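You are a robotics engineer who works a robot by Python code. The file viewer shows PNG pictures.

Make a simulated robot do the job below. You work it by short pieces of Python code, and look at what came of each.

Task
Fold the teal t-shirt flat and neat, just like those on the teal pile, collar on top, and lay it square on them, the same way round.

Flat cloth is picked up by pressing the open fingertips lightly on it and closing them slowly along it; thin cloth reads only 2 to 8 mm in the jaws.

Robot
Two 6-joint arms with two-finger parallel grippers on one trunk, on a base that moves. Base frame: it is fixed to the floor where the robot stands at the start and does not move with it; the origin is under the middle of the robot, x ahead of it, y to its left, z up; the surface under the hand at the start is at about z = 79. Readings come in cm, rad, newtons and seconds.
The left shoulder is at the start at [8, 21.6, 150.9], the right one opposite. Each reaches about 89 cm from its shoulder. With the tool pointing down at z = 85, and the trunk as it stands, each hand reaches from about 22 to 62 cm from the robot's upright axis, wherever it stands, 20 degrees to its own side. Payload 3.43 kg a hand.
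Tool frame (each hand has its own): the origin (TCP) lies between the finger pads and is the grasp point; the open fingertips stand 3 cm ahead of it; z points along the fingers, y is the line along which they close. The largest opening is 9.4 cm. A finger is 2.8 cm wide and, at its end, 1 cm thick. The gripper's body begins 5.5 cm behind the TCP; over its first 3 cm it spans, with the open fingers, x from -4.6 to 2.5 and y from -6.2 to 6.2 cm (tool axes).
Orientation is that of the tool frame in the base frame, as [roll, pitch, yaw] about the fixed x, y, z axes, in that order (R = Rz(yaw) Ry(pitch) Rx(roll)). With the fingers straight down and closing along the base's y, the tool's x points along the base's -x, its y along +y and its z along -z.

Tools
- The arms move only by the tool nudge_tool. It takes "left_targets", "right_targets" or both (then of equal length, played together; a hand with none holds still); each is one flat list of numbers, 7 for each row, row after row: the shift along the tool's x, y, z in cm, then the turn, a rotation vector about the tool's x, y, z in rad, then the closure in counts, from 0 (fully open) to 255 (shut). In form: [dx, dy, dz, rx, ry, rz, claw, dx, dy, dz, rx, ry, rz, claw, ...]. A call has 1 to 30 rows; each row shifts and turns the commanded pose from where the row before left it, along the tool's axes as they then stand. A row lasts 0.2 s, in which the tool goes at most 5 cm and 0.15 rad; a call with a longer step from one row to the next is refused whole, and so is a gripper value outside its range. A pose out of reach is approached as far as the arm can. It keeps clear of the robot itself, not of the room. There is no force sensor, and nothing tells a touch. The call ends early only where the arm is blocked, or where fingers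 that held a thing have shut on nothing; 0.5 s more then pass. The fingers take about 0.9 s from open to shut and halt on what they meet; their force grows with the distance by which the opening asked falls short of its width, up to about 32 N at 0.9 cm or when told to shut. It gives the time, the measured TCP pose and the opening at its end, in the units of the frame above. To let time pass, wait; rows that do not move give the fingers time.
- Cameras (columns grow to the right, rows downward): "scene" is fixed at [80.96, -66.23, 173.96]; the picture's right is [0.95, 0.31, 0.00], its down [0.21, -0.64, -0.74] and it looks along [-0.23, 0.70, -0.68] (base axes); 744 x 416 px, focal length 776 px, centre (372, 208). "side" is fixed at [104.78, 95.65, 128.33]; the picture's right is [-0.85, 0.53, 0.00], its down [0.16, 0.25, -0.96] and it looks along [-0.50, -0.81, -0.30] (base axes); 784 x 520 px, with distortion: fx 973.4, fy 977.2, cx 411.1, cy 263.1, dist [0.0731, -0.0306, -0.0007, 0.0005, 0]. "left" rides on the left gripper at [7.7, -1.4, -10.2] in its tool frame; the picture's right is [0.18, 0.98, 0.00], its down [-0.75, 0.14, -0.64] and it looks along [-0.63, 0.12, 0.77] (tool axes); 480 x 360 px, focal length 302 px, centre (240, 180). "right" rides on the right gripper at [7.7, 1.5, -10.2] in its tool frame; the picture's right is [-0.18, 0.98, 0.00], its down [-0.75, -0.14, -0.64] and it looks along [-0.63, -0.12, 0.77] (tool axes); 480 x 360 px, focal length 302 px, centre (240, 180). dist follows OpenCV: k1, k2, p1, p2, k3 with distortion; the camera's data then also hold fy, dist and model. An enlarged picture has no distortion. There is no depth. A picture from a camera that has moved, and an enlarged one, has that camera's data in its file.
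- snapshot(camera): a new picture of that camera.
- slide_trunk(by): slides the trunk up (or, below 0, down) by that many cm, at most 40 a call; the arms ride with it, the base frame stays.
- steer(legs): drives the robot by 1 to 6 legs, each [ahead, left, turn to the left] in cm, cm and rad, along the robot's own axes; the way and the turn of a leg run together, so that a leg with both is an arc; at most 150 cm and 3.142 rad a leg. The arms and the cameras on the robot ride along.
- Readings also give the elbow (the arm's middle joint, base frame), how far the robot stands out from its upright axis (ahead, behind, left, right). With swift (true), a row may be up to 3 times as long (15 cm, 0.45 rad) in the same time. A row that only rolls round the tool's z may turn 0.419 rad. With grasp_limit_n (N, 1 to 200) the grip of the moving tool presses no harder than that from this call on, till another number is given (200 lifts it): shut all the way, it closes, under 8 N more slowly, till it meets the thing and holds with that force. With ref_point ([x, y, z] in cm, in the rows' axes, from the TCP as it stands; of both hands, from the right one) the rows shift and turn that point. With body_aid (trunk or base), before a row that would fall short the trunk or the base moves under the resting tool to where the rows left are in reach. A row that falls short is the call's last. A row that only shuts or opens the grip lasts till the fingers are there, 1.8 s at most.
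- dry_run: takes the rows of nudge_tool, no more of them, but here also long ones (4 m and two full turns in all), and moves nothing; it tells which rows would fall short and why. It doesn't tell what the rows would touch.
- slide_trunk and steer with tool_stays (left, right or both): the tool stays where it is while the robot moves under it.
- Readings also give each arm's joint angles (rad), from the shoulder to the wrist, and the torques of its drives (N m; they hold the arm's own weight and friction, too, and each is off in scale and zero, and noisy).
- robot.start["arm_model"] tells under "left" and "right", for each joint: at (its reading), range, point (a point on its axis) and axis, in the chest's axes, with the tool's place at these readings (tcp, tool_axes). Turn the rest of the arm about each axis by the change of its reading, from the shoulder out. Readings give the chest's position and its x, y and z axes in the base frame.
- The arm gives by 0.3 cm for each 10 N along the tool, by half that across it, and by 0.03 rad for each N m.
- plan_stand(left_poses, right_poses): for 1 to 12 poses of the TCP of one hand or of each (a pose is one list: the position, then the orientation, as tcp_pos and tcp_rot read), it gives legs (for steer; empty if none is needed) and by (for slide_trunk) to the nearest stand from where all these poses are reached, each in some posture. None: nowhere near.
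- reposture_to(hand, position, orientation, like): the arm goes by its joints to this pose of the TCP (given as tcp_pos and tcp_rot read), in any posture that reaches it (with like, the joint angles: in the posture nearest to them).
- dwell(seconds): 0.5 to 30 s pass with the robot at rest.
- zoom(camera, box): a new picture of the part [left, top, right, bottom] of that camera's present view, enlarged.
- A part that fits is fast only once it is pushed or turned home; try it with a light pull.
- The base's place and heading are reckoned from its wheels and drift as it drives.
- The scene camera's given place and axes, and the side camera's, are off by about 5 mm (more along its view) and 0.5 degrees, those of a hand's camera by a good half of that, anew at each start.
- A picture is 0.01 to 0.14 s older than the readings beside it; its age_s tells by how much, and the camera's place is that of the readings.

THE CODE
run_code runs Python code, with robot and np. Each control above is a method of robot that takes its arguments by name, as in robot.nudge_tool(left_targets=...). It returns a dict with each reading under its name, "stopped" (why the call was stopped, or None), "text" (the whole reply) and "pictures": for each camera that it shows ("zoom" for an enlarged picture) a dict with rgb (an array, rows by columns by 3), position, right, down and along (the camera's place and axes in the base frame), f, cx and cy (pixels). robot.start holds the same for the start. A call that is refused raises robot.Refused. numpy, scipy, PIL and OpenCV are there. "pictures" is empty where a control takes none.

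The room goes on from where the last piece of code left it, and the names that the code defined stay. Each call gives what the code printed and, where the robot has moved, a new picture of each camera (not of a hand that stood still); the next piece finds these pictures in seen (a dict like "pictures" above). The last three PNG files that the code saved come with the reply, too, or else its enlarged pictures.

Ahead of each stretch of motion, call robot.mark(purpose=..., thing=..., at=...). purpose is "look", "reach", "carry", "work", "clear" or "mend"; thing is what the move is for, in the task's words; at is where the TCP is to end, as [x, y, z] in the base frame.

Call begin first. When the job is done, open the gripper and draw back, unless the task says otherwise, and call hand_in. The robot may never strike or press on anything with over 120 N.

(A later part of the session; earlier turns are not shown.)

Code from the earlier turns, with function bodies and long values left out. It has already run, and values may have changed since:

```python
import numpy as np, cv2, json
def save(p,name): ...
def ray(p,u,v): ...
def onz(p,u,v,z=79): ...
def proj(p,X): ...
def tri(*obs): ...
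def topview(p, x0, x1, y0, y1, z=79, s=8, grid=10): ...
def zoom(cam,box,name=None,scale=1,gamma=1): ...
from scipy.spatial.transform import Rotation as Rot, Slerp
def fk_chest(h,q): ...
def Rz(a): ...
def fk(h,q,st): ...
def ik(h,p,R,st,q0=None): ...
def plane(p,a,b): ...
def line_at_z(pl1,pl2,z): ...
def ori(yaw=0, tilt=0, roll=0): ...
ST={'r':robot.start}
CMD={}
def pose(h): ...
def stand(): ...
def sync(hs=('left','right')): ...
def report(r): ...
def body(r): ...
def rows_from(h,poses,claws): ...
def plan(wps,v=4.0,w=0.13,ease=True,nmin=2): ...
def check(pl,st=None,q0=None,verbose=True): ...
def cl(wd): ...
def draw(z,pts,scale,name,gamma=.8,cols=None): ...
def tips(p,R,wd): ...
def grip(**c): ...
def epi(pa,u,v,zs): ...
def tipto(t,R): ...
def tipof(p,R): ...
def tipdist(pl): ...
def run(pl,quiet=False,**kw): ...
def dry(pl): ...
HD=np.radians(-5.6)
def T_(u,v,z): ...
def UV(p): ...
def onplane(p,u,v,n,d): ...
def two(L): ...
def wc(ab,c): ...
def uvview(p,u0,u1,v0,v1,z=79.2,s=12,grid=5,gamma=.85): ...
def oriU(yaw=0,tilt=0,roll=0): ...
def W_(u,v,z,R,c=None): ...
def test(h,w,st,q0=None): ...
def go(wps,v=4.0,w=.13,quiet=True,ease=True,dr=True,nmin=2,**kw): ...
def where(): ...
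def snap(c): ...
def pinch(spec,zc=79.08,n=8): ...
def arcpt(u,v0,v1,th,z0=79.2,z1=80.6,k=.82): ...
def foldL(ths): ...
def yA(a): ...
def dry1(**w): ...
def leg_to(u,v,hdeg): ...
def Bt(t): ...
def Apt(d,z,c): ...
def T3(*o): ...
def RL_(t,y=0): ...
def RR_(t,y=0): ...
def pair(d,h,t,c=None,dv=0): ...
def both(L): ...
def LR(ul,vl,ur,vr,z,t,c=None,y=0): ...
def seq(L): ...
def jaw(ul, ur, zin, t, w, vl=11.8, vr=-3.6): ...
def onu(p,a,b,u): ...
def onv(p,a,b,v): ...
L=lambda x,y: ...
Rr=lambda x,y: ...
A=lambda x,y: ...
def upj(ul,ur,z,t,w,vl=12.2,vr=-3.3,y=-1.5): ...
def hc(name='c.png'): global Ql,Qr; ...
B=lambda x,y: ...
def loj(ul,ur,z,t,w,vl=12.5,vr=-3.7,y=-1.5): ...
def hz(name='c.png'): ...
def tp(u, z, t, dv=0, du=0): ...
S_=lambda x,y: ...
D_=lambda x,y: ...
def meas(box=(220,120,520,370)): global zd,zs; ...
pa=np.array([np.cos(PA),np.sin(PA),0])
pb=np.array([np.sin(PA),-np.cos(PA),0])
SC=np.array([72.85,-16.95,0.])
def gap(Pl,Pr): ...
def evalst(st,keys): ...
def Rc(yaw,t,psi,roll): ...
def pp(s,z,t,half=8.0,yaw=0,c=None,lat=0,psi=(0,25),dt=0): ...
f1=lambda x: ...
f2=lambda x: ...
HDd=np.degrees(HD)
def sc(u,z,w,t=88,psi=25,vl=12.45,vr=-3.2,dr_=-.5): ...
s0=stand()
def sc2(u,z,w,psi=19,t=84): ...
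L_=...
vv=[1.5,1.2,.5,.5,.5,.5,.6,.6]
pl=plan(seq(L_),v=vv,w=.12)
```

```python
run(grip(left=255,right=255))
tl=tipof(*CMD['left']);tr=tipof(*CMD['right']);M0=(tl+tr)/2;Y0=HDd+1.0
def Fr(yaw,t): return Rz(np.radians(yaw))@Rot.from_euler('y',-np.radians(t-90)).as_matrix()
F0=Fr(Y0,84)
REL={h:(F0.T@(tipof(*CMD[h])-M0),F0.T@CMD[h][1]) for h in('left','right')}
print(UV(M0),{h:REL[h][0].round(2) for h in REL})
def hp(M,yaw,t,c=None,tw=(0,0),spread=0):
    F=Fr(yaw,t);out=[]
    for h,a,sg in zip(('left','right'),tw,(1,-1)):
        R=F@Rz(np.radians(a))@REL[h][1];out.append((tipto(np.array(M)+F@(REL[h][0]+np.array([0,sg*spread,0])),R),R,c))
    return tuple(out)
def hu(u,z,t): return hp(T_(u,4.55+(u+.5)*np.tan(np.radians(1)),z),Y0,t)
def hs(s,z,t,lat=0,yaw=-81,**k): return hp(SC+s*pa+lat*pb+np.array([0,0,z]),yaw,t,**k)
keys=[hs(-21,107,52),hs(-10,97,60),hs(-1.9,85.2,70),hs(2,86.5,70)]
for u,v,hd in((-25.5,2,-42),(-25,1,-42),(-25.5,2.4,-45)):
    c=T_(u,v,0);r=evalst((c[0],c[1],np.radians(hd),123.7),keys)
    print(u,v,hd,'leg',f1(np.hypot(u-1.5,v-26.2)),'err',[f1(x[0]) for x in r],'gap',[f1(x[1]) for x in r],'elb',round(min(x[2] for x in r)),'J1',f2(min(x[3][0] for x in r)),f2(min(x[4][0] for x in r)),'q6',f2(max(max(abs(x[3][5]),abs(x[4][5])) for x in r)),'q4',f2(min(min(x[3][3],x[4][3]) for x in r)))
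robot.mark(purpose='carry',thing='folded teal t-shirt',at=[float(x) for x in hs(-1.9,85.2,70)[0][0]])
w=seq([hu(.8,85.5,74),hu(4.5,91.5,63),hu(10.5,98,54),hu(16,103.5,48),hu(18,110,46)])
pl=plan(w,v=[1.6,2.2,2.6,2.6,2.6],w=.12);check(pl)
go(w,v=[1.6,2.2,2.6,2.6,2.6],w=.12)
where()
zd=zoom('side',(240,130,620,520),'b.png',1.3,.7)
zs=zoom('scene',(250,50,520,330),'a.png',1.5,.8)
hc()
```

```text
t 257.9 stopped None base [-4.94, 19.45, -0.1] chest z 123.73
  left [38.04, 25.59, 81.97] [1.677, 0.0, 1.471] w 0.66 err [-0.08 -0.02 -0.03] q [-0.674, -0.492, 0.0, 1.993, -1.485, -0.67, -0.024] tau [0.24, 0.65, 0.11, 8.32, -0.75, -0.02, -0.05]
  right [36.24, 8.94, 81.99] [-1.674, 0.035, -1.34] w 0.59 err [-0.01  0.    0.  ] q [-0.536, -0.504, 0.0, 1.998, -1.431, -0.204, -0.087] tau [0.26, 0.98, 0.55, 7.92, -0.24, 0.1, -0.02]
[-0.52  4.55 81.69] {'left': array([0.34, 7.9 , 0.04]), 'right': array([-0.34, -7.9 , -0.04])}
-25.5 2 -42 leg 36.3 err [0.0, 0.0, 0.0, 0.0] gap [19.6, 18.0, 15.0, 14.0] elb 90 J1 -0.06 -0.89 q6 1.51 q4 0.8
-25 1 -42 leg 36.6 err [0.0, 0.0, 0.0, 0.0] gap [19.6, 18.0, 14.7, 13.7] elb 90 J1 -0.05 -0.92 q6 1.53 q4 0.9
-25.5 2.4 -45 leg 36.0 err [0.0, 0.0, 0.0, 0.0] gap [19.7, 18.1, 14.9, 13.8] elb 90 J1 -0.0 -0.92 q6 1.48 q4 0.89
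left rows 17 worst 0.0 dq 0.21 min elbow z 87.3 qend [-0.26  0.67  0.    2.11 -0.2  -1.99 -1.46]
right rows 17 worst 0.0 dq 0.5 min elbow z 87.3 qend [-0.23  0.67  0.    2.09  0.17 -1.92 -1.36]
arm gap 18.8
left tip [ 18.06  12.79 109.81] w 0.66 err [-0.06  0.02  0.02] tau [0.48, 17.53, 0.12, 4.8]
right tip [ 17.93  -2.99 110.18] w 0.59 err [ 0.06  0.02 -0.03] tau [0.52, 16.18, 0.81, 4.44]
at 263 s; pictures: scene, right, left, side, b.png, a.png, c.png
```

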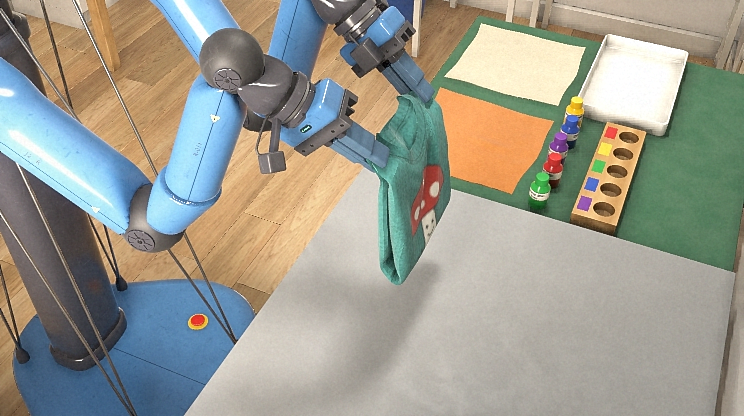

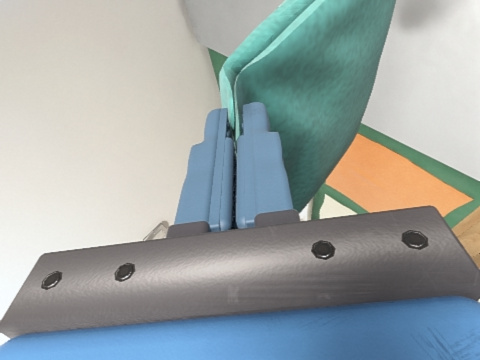

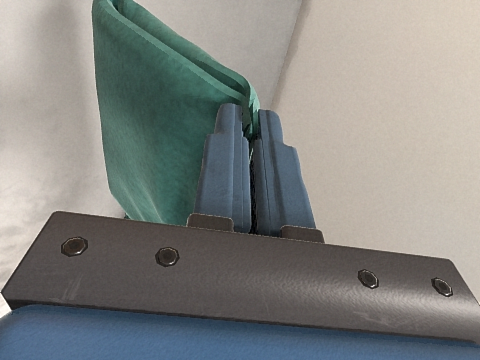

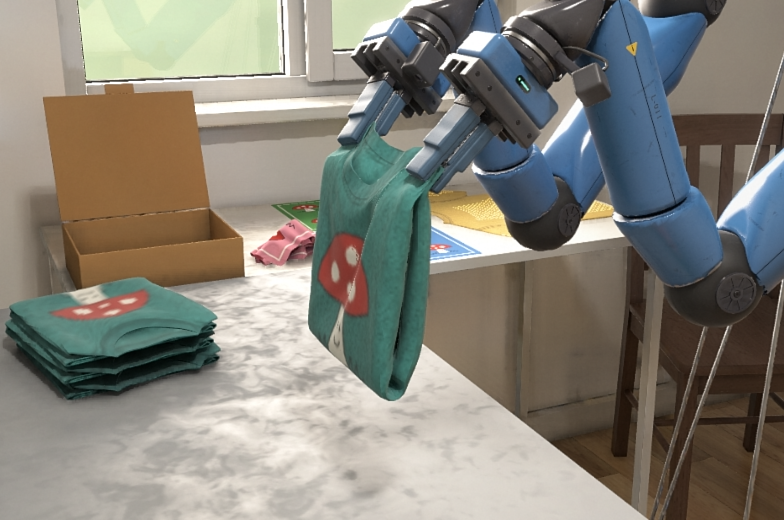

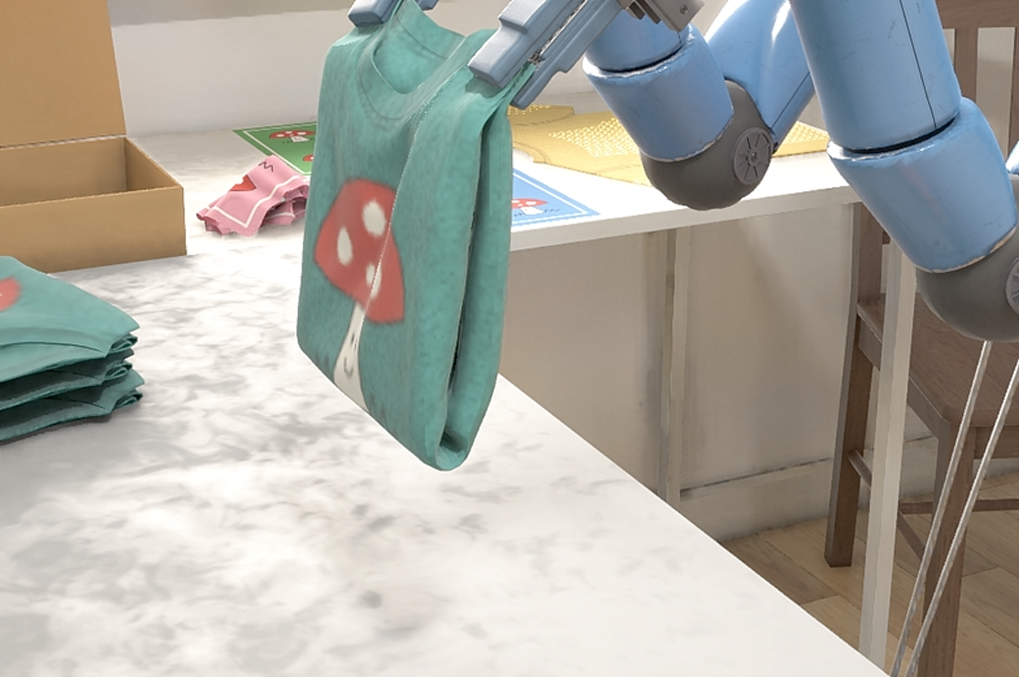

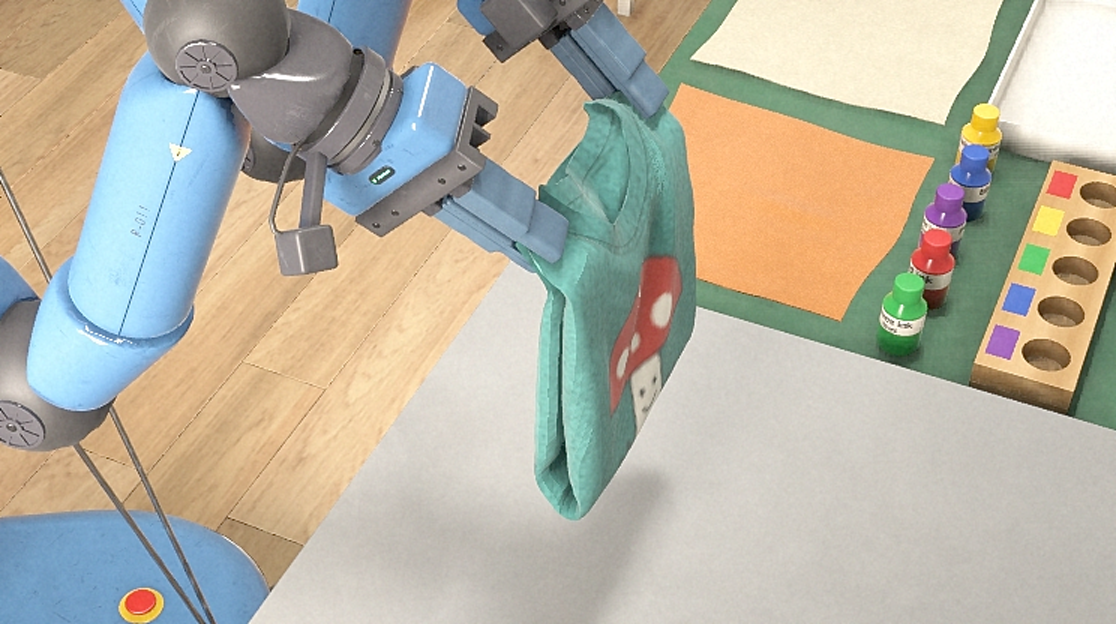

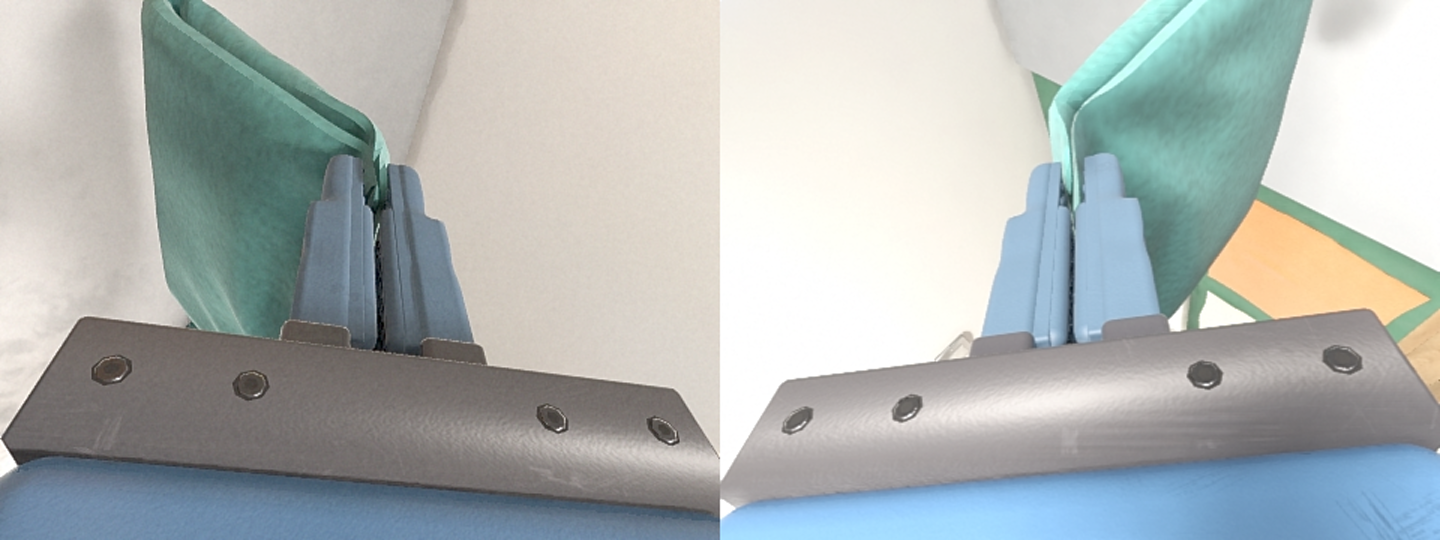

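```python
S_=lambda x,y:(zs,x/1.5,y/1.5)
print('bottom R',T3(S_(577,520),D_(300,345)),'bottom L',onv(*D_(447,470),14.2),onv(*S_(577,520),-4.9))
print('eyes',T3(S_(652,385),D_(353,342)))
leg=leg_to(-25.5,2.0,-36.4);print(leg)
body(robot.steer(legs=[leg]))
where();print(tipof(*CMD['left']),tipof(*CMD['right']))
zd=zoom('side',(0,60,420,410),'b.png',1.3,.7)
hc()
```

```text
bottom R (array([21.61, -5.52, 90.37]), [0.67, 0.67]) bottom L [21.38 14.2  89.72] [20.81 -4.9  90.03]
eyes (array([22.42,  4.67, 94.05]), [0.34, 0.34])
[19.41106235648728, 6.284451043353239, -0.6330382858376185]
t 266.8 stopped None base [14.77, 16.79, -0.732] chest z 123.73
  left [68.05, -15.61, 111.82] [2.34, 0.012, 0.852] w 0.63 err [0. 0. 0.] q [-0.265, 0.674, 0.0, 2.11, -0.204, -1.99, -1.454] tau [0.21, 18.22, 0.07, 4.39, -0.07, 0.82, -0.1]
  right [56.87, -28.08, 112.1] [-2.313, 0.215, -2.054] w 0.59 err [0. 0. 0.] q [-0.232, 0.667, 0.0, 2.094, 0.164, -1.918, -1.365] tau [0.19, 16.7, 0.46, 4.29, 0.13, 0.87, 0.04]
left tip [ 32.24 -26.93 109.73] w 0.63 err [0. 0. 0.] tau [0.21, 18.22, 0.07, 4.39]
right tip [ 22.8  -39.59 110.12] w 0.59 err [0. 0. 0.] tau [0.19, 16.7, 0.46, 4.29]
[ 69.66 -17.05 109.73] [ 59.03 -28.72 110.12]
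at 267 s; pictures: scene, right, left, side, b.png, c.png
```

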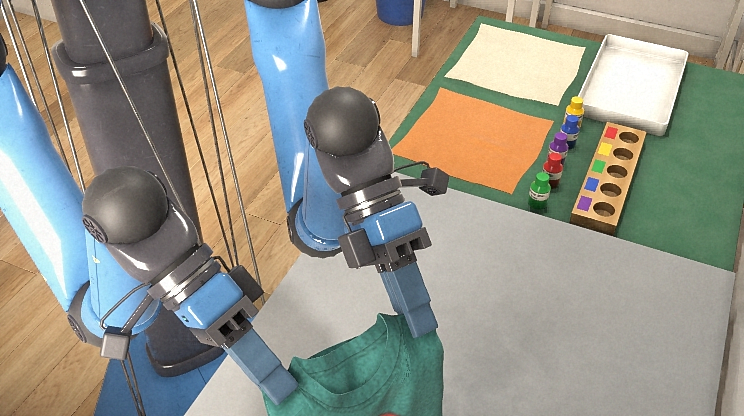

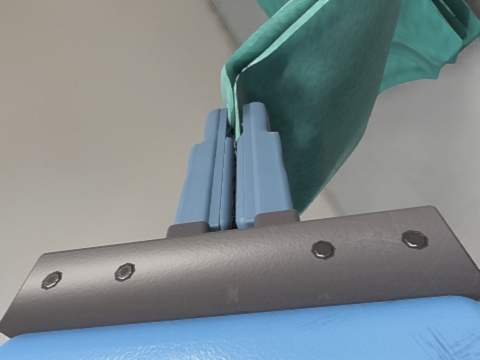

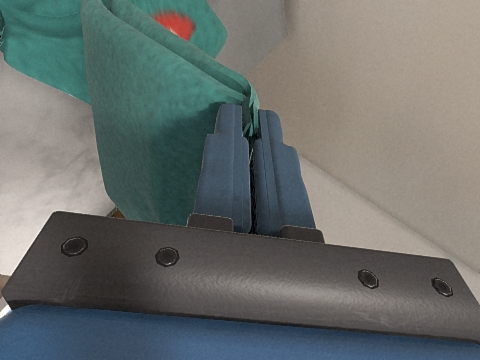

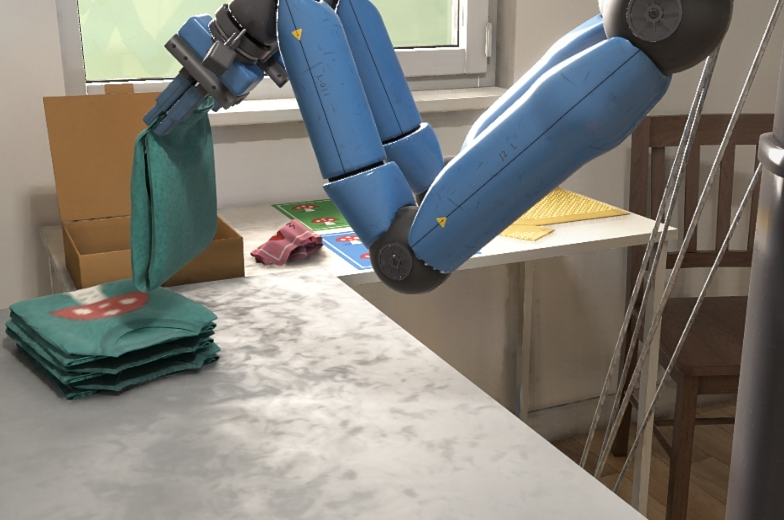

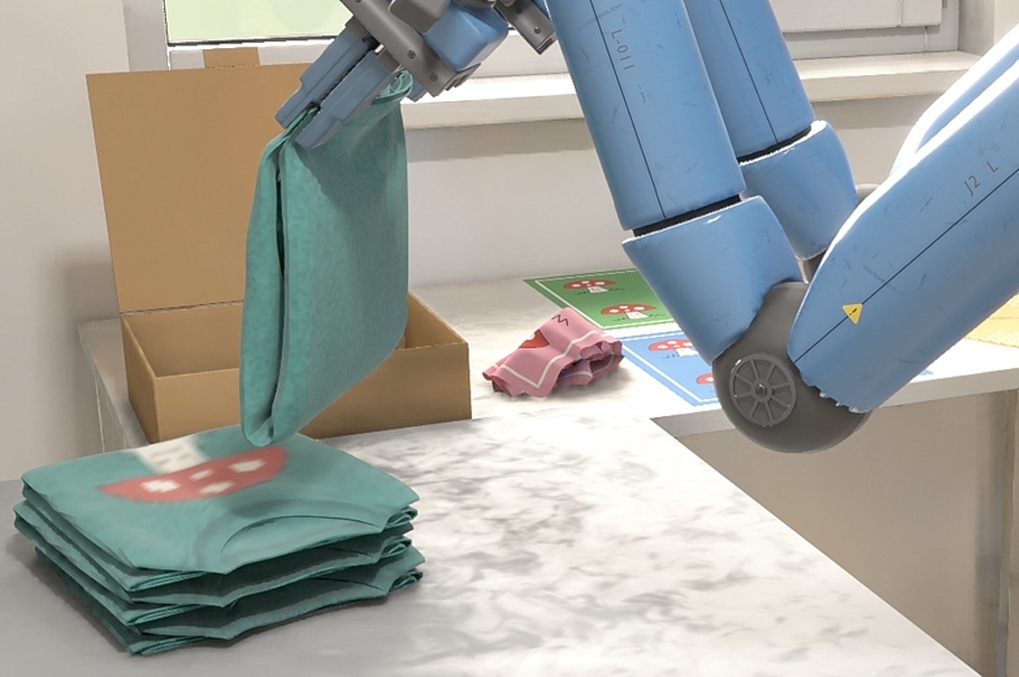

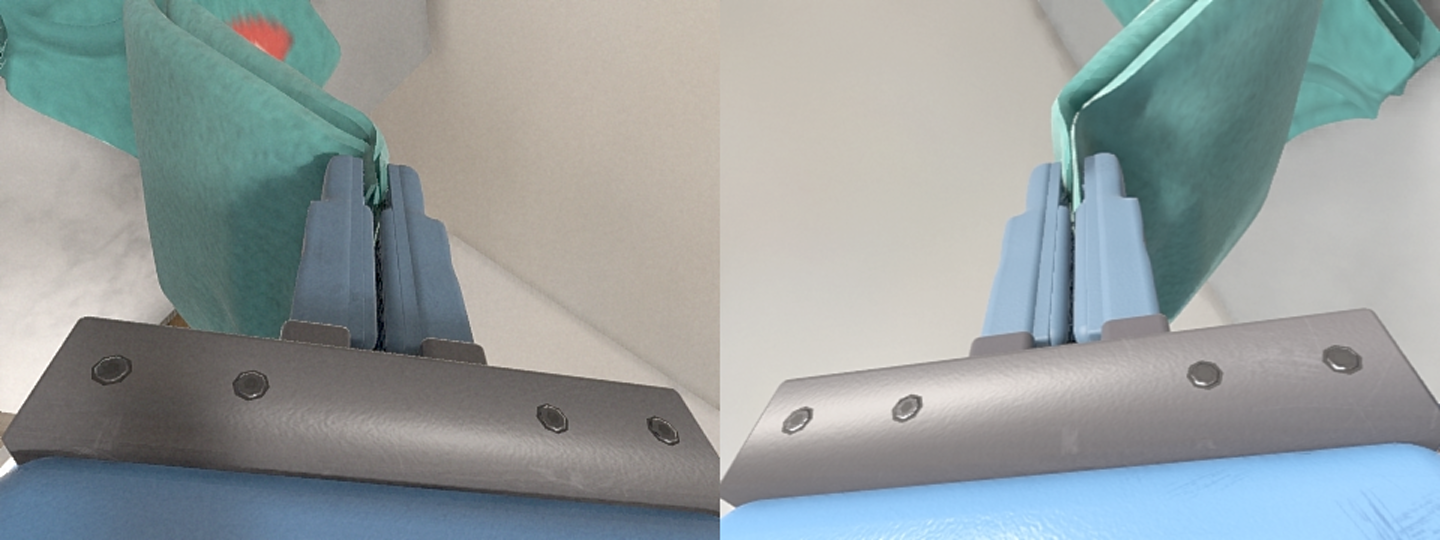

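```python
zl=zoom('left',(0,0,240,180));zr=zoom('right',(240,0,480,180));zd=zoom('side',(0,255,230,405))
PO=[np.array([[77.5,-13.4,83.6],[82.5,-15.6,83.6],[85.3,-36.3,83.9],[66.5,-38.9,83.9],[63.2,-18.3,83.6],[66.7,-15.1,83.6]])]
a=draw(zl,PO,2.4,'a.png',.65);b=draw(zr,PO,2.4,'b.png',.75);c=draw(zd,PO,1.5,'c.png',.7)
```

```text
at 267 s; pictures: a.png, b.png, c.png
```

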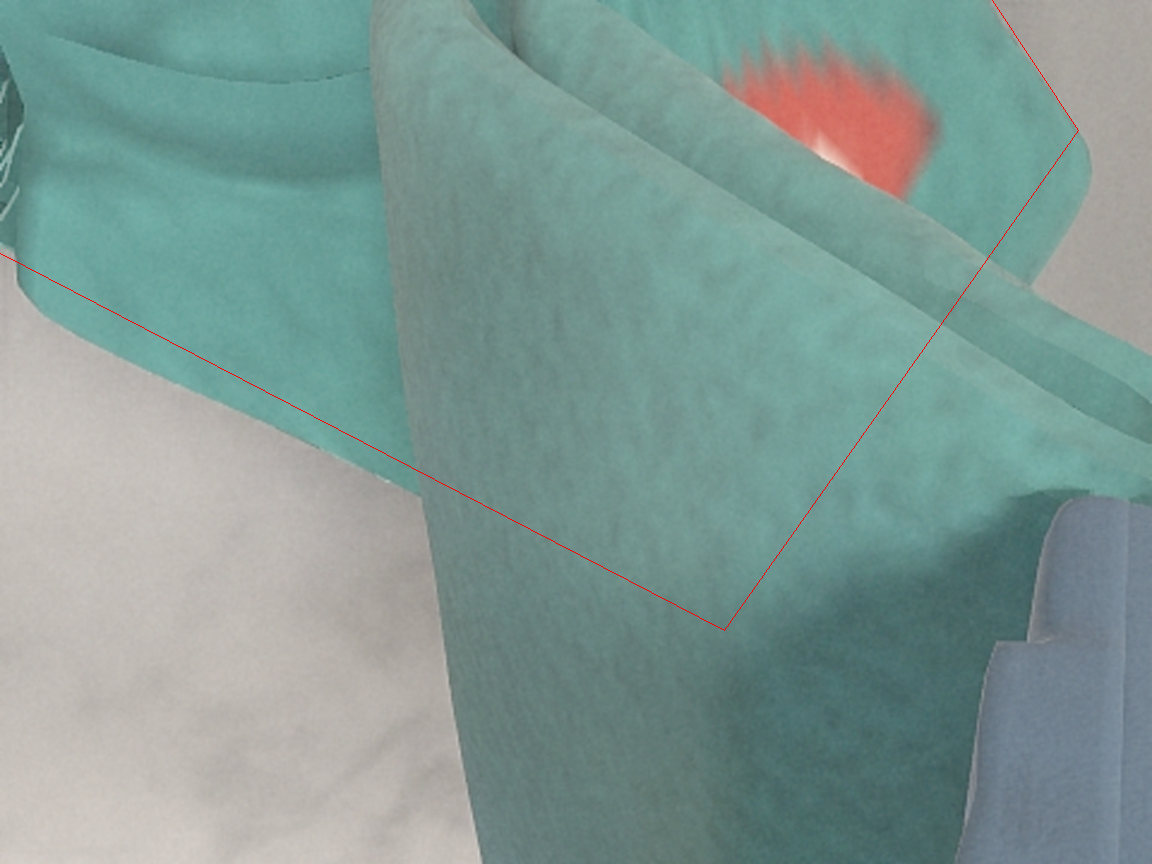

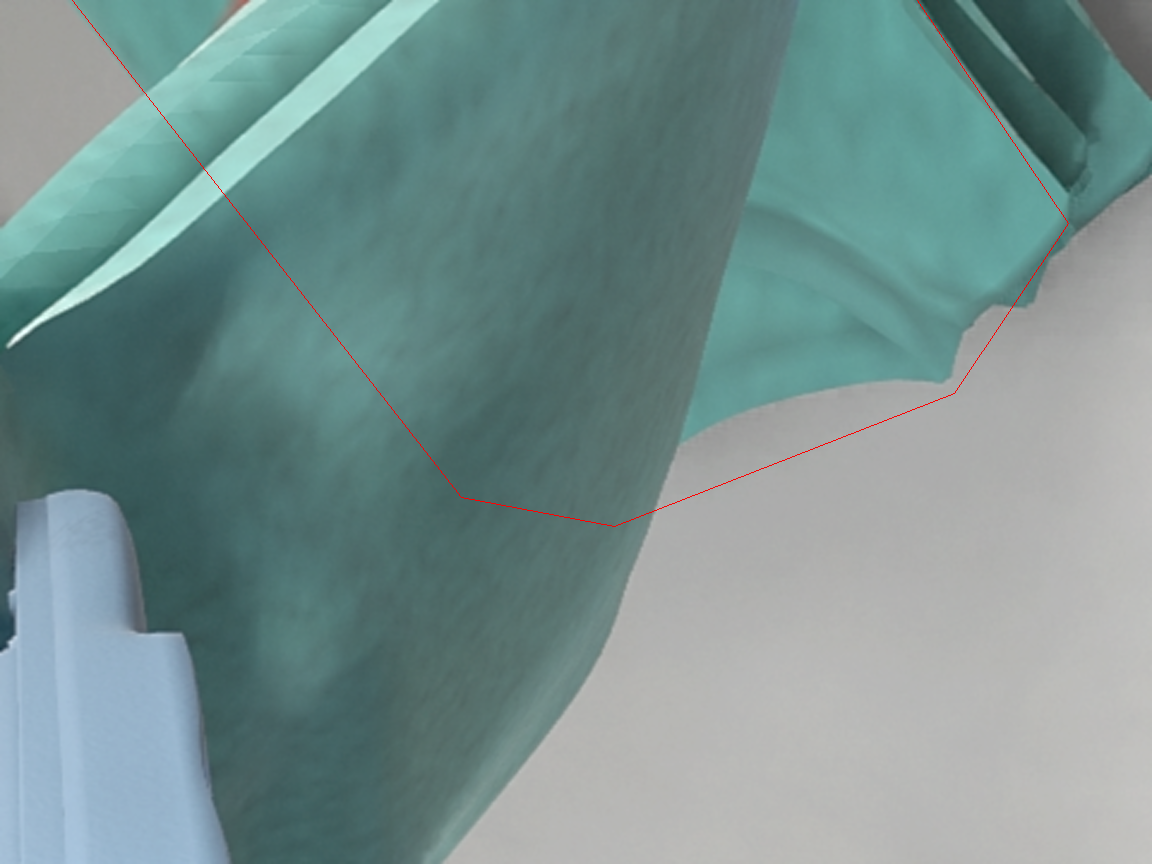

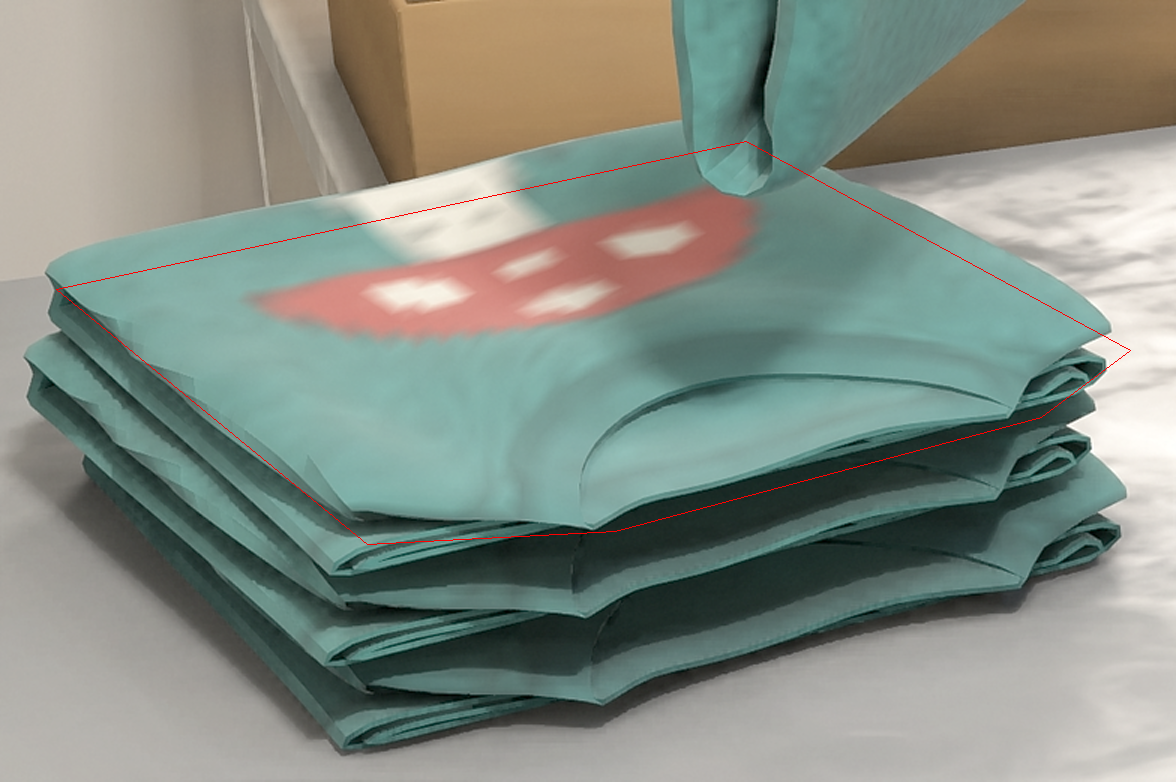

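```python
L=lambda x,y:(zl,x/2.4,y/2.4);Rr=lambda x,y:(zr,x/2.4,y/2.4);Dd=lambda x,y:(zd,x/1.5,y/1.5)
print('shoulder -x',tri(L(25,295),Rr(1068,195)))
for z in(83.6,84.2):
    print(z,'neck R',onz(*Rr(948,382),z),'sh R',onz(*Rr(1068,195),z),'sh L',onz(*L(25,295),z))
    print('  -x side (L)',onz(*L(50,318),z),onz(*L(420,496),z),' (R)',onz(*Rr(915,0),z))
    print('  +x side (L)',onz(*L(998,0),z),onz(*L(1083,140),z),'corner',onz(*L(1092,175),z),'fold',onz(*L(1030,287),z),'cap',onz(*L(938,128),z))
    print('  side cam',[onz(*Dd(*q),z).round(1) for q in[(592,527),(1013,413),(350,514),(1110,330),(46,272),(250,300)]])
print('neck side+right',tri(Dd(1013,413),Rr(948,382)),'cap side+left',tri(Dd(250,300),L(938,128)),'sh',tri(Dd(1110,330),Rr(1068,195)))
# side-camera offset at the left fingertips
zq=zoom('side',(120,70,220,160));im=draw(zq,[np.array(x) for x in [tips(*pose('left'),.63)]] if np.array(tips(*pose('left'),.63)).ndim==2 else list(tips(*pose('left'),.63)),1.2,'a.png')
```

```text
shoulder -x (array([ 62.86, -19.1 ,  84.02]), [0.09, 0.09])
83.6 neck R [ 66.72 -15.43  83.6 ] sh R [ 63.01 -18.89  83.6 ] sh L [ 62.87 -19.35  83.6 ]
  -x side (L) [ 62.77 -19.92  83.6 ] [ 64.23 -28.34  83.6 ]  (R) [ 64.18 -23.83  83.6 ]
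  +x side (L) [ 84.83 -31.32  83.6 ] [ 85.46 -36.97  83.6 ] corner [ 85.24 -38.22  83.6 ] fold [ 81.47 -39.4   83.6 ] cap [ 81.38 -32.64  83.6 ]
  side cam [array([ 77.9, -14. ,  83.6]), array([ 67.2, -15.8,  83.6]), array([ 82.4, -17.7,  83.6]), array([ 63.1, -20. ,  83.6]), array([ 85.1, -38.7,  83.6]), array([ 81.1, -33.7,  83.6])]
84.2 neck R [ 66.32 -15.74  84.2 ] sh R [ 62.68 -19.13  84.2 ] sh L [ 62.94 -19.09  84.2 ]
  -x side (L) [ 62.84 -19.65  84.2 ] [ 64.28 -27.92  84.2 ]  (R) [ 63.83 -23.98  84.2 ]
  +x side (L) [ 84.52 -30.85  84.2 ] [ 85.14 -36.4   84.2 ] corner [ 84.92 -37.62  84.2 ] fold [ 81.21 -38.78  84.2 ] cap [ 81.13 -32.14  84.2 ]
  side cam [array([ 78.2, -12.5,  84.2]), array([ 67.7, -14.3,  84.2]), array([ 82.7, -16.2,  84.2]), array([ 63.6, -18.4,  84.2]), array([ 85.4, -36.9,  84.2]), array([ 81.4, -32. ,  84.2])]
neck side+right (array([ 67.02, -15.49,  83.57]), [0.27, 0.27]) cap side+left (array([ 81.28, -32.35,  84.02]), [0.08, 0.08]) sh (array([ 63.15, -19.06,  83.84]), [0.27, 0.27])
at 267 s; pictures: a.png
```

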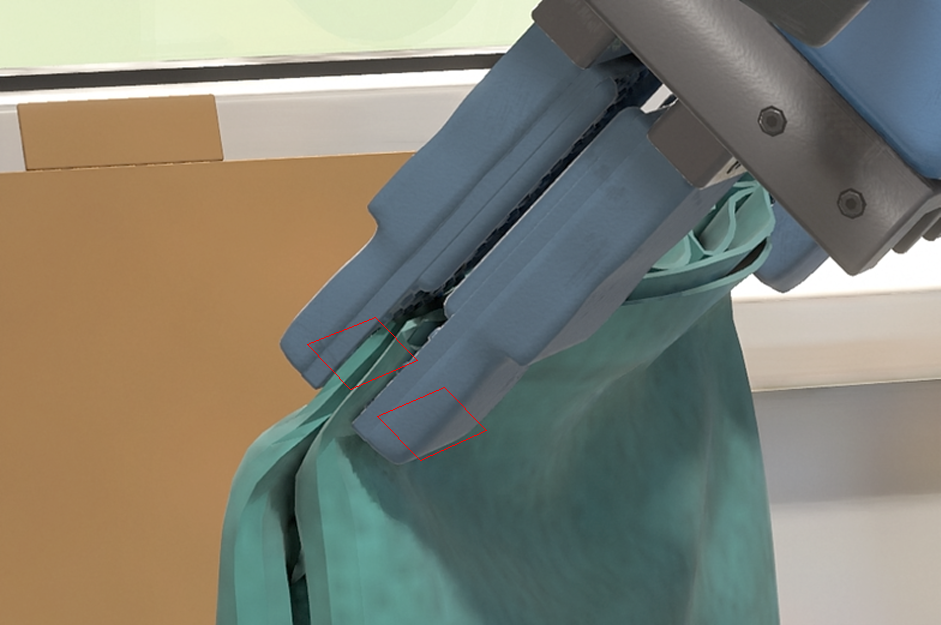

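```python
def hq(s,z,t,lat=-.35,yaw=-81.3,**k): return hs(s,z,t,lat=lat,yaw=yaw,**k)
Mn=(tipof(*CMD['left'])+tipof(*CMD['right']))/2;print(Mn)
Me=SC-20.8*pa-.35*pb+np.array([0,0,105.5])
w=seq([hp(.45*Mn+.55*Me+np.array([0,0,.6]),-64,49),hq(-20.8,105.5,52)])
pl=plan(w,v=2.0,w=.07);check(pl)
# whole laying path, tested beforehand
lay=[hq(-20.0,103.3,53),hq(-15.4,100.5,56),hq(-11,97,59),hq(-7.3,93,63),hq(-4.8,89,67),hq(-3.6,86.6,70),hq(-2.4,85.3,71),hq(1.5,85.8,71)]
w2=seq([hp(.45*Mn+.55*Me+np.array([0,0,.6]),-64,49),hq(-20.8,105.5,52)]+lay)
pl2=plan(w2,v=2.5,w=.12);check(pl2);dry(pl2)
def lowest(wp,w=.6):
    p,R=wp[0],wp[1]
    C=np.array([[x,y,z] for x in(-4.6,2.5) for y in(-6.2,6.2) for z in(-5.5,-8.5)])
    return round(float((p+C@R.T)[:,2].min()),2)
for t in(66,71,75): print(t,[lowest(a) for a in hq(-2.4,85.3,t)])
```

```text
[ 64.34 -22.89 109.93]
left rows 14 worst 0.0 dq 0.17 min elbow z 97.8 qend [-0.06  1.12  0.    0.83  0.54 -1.21 -2.21]
right rows 14 worst 0.0 dq 0.07 min elbow z 97.6 qend [-0.4   0.79  0.    1.51 -0.55 -1.5  -0.83]
arm gap 18.7
left rows 25 worst 0.0 dq 0.2 min elbow z 90.5 qend [ 0.27  0.32  0.    1.46  1.08 -1.11 -2.71]
right rows 25 worst 0.0 dq 0.09 min elbow z 91.2 qend [-0.89  0.36  0.    1.39 -1.19 -1.33 -0.17]
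arm gap 13.8
dry: every row is in reach
66 [82.97, 82.71]
71 [82.12, 81.89]
75 [81.45, 81.25]
at 267 s; pictures: scene, side
```

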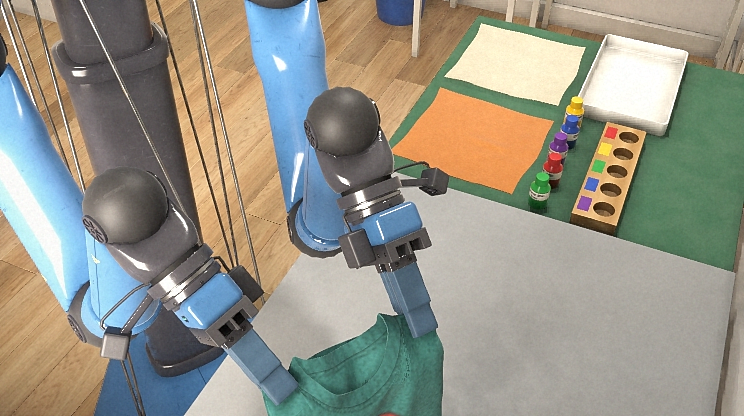

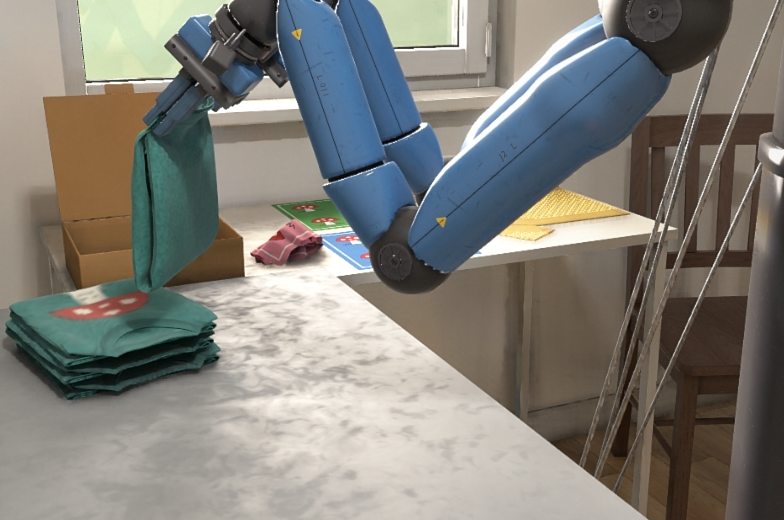

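```python
go(w,v=2.0,w=.07)
where()
PO=[np.array([SC+s*pa+l*pb+np.array([0,0,z]) for s,l,z in[(2.4,5.1,83.6),(-.6,9.3,84),(-22.8,9.2,84),(-22.8,-10,84),(-.6,-10.1,84),(2.4,-5.85,83.6)]])]
zd=zoom('side',(0,120,330,410),'b.png',1.4,.7)
Ql=snap('left');Qr=snap('right')
save(np.hstack([draw(Ql,PO,1.5,None,.7),draw(Qr,PO,1.5,None,.75)]),'c.png')
```

```text
left tip [ 48.04 -45.06 105.38] w 0.63 err [0.01 0.   0.06] tau [0.24, 26.19, 0.13, 8.55]
right tip [ 32.59 -48.38 105.73] w 0.59 err [-0.    0.04  0.04] tau [0.07, 20.53, 0.62, 6.41]
at 271 s; pictures: scene, right, left, side, b.png, c.png
```

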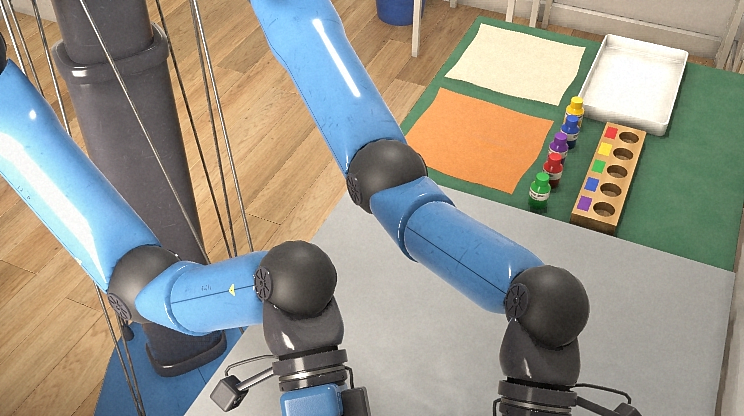

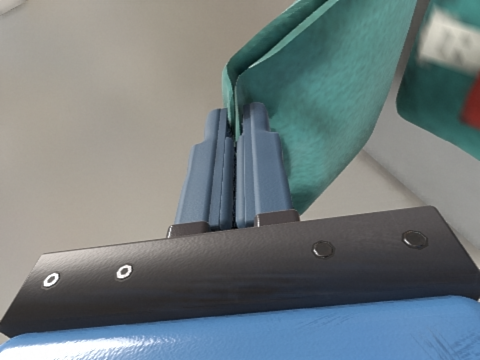

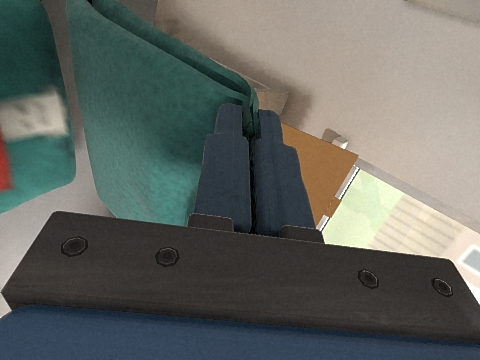

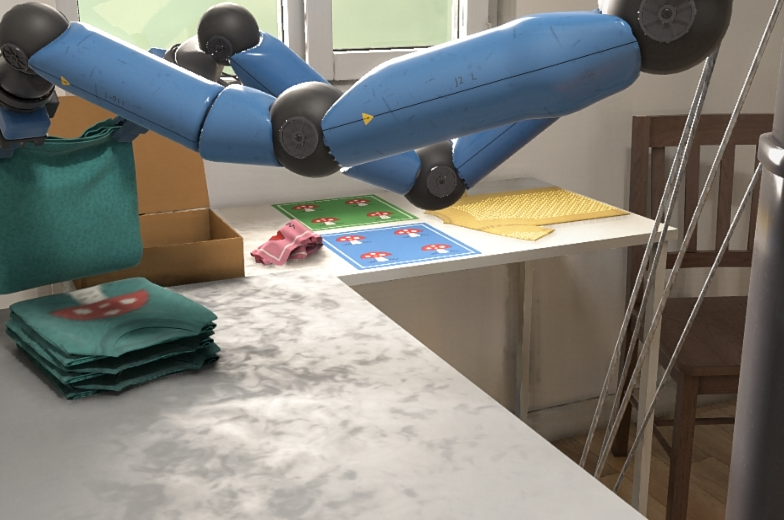

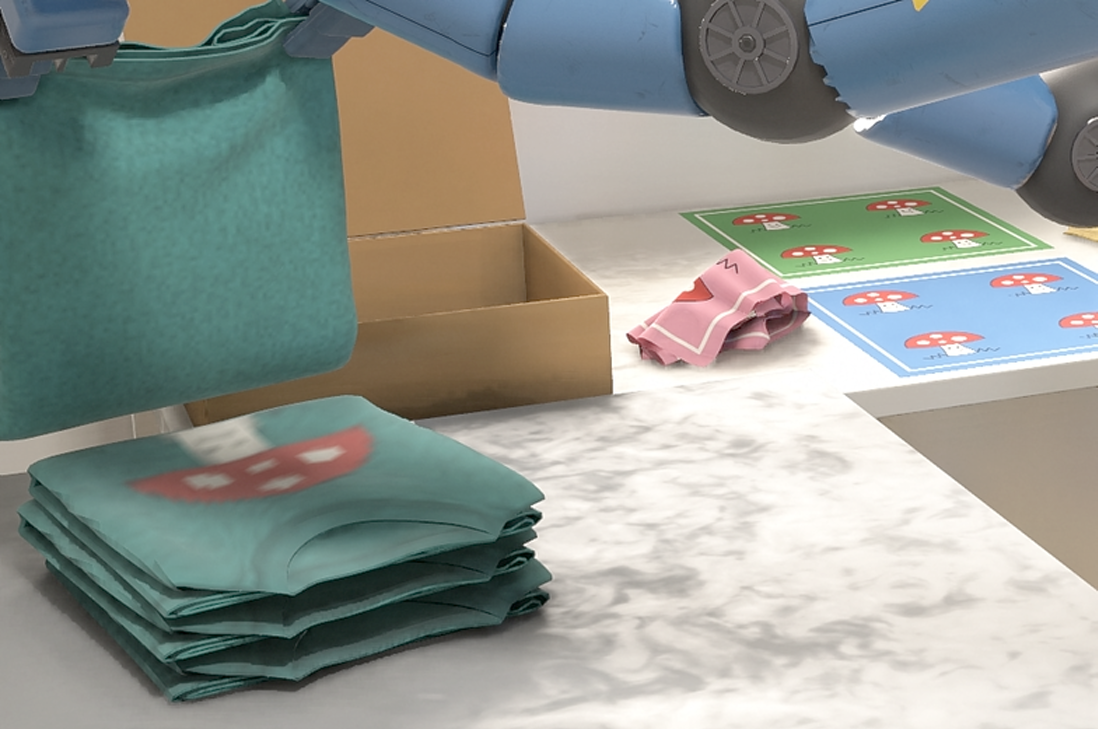

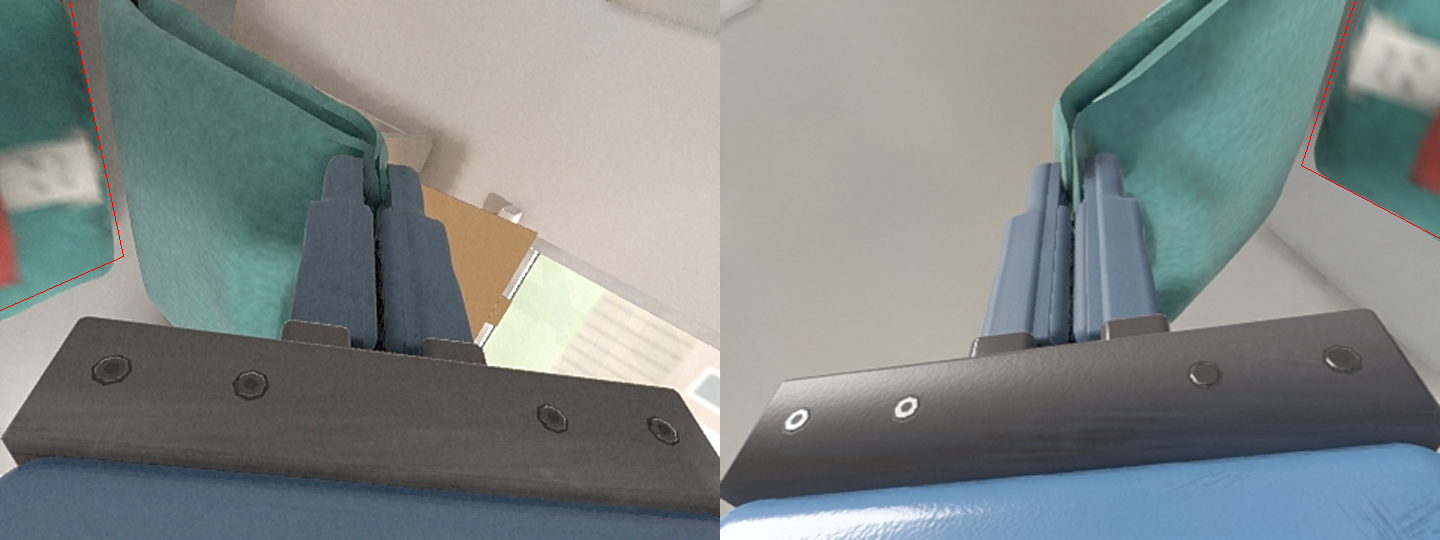

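```python
zl=zoom('left',(0,0,200,240));zr=zoom('right',(300,0,480,200))
def pv(p,s0,s1,l0,l1,z,sc_=25,grid=2,gamma=.6):
    W=int((l1-l0)*sc_);H=int((s1-s0)*sc_)
    ll,ss=np.meshgrid(l1-(np.arange(W)+.5)/sc_,s0+(np.arange(H)+.5)/sc_)
    X=SC+ss.reshape(-1,1)*pa+ll.reshape(-1,1)*pb+np.array([0,0,z])
    uv=proj(p,X).astype(np.float32);uv[(X-p['position'])@p['along']<1]=-10
    im=cv2.remap(np.ascontiguousarray(p['rgb']),uv[:,0].reshape(H,W),uv[:,1].reshape(H,W),cv2.INTER_CUBIC)
    im=(255*(im/255.)**gamma).astype(np.uint8);ov=im.copy()
    for x in range(int(np.ceil(s0/grid))*grid,int(s1)+1,grid):
        r_=int((x-s0)*sc_);cv2.line(ov,(0,r_),(W,r_),(255,255,0),1)
        for I in(im,ov): cv2.putText(I,str(x),(2,r_-2),0,.4,(255,0,0),1)
    for y in range(int(np.ceil(l0/grid))*grid,int(l1)+1,grid):
        c_=int((l1-y)*sc_);cv2.line(ov,(c_,0),(c_,H),(255,255,0),1)
        for I in(im,ov): cv2.putText(I,str(y),(c_+2,12),0,.4,(255,0,0),1)
    return cv2.addWeighted(im,.7,ov,.3,0)
def PL(X): d=np.array(X)-SC;return np.array([d@pa,d@pb,X[2]]).round(2)
save(np.vstack([np.hstack([pv(p,-29,-12,-14,14,z) for p in(zl,zr)]) for z in(84.2,86.5)]),'a.png')
print(PL(zl['position']),PL(zr['position']))
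```

```text
[-10.08  15.5  112.26] [-11.43 -19.68 110.75]
at 272 s; pictures: a.png
```

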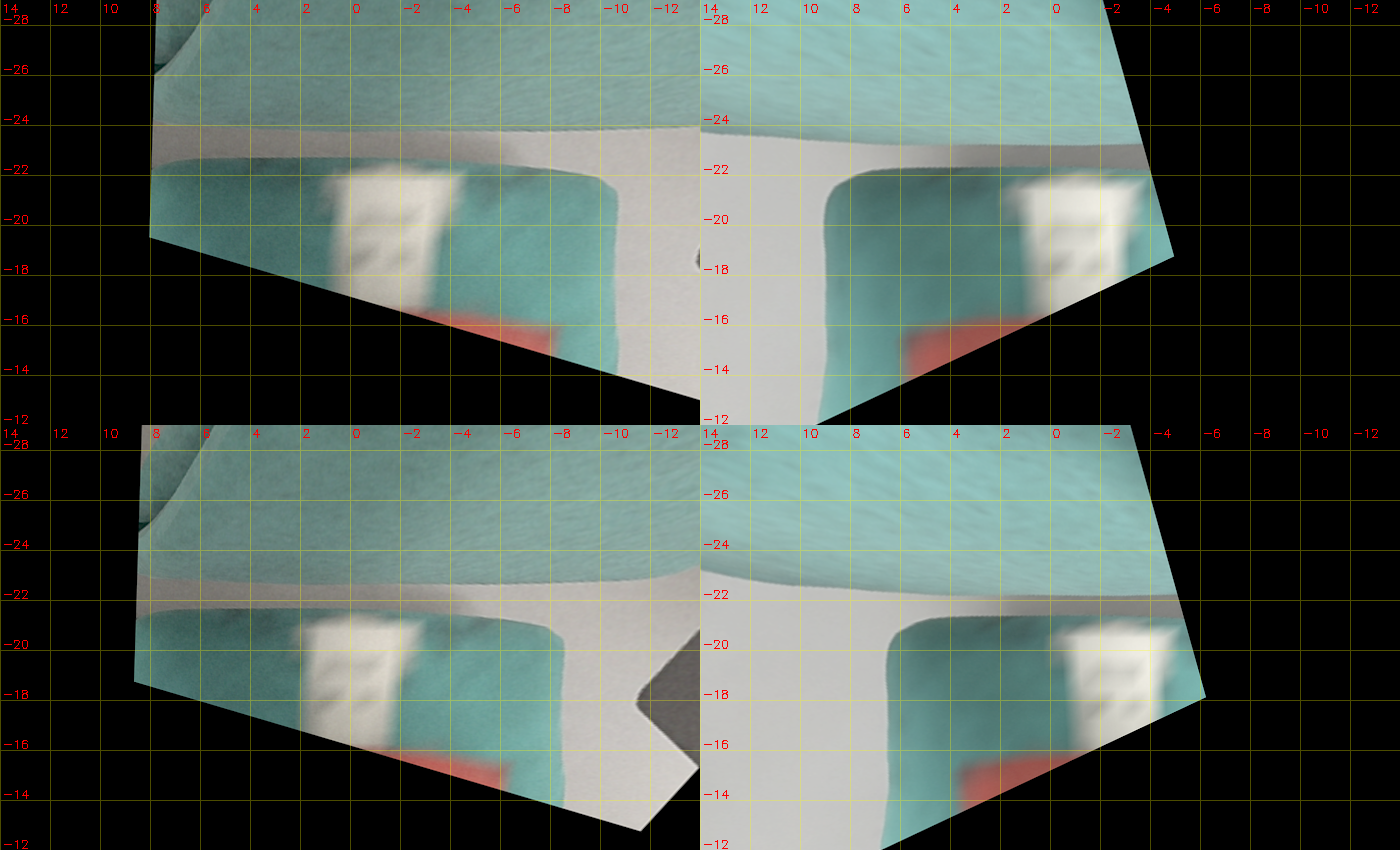

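```python
def hq(s,z,t,lat=None,yaw=-82.0,**k): return hs(s,z,t,lat=(-.42+.011*s) if lat is None else lat,yaw=yaw,**k)
w=seq([hq(-20.0,103.3,53),hq(-15.6,100.5,56),hq(-11.2,97,59),hq(-7.5,93,63)])
go(w,v=1.5,w=.07)
where()
zd=zoom('side',(0,180,260,410),'b.png',1.4,.7)
Ql=snap('left');Qr=snap('right')
save(np.hstack([draw(Ql,[],1.5,None,.6),draw(Qr,[],1.5,None,.7)]),'c.png')
```

```text
left tip [ 44.47 -32.34  92.96] w 0.63 err [-0.09  0.03  0.08] tau [0.26, 20.34, 0.11, 8.1]
right tip [ 28.98 -35.44  93.06] w 0.59 err [-0.09  0.01 -0.05] tau [-0.36, 16.34, 0.43, 7.45]
at 275 s; pictures: scene, right, left, side, b.png, c.png
```

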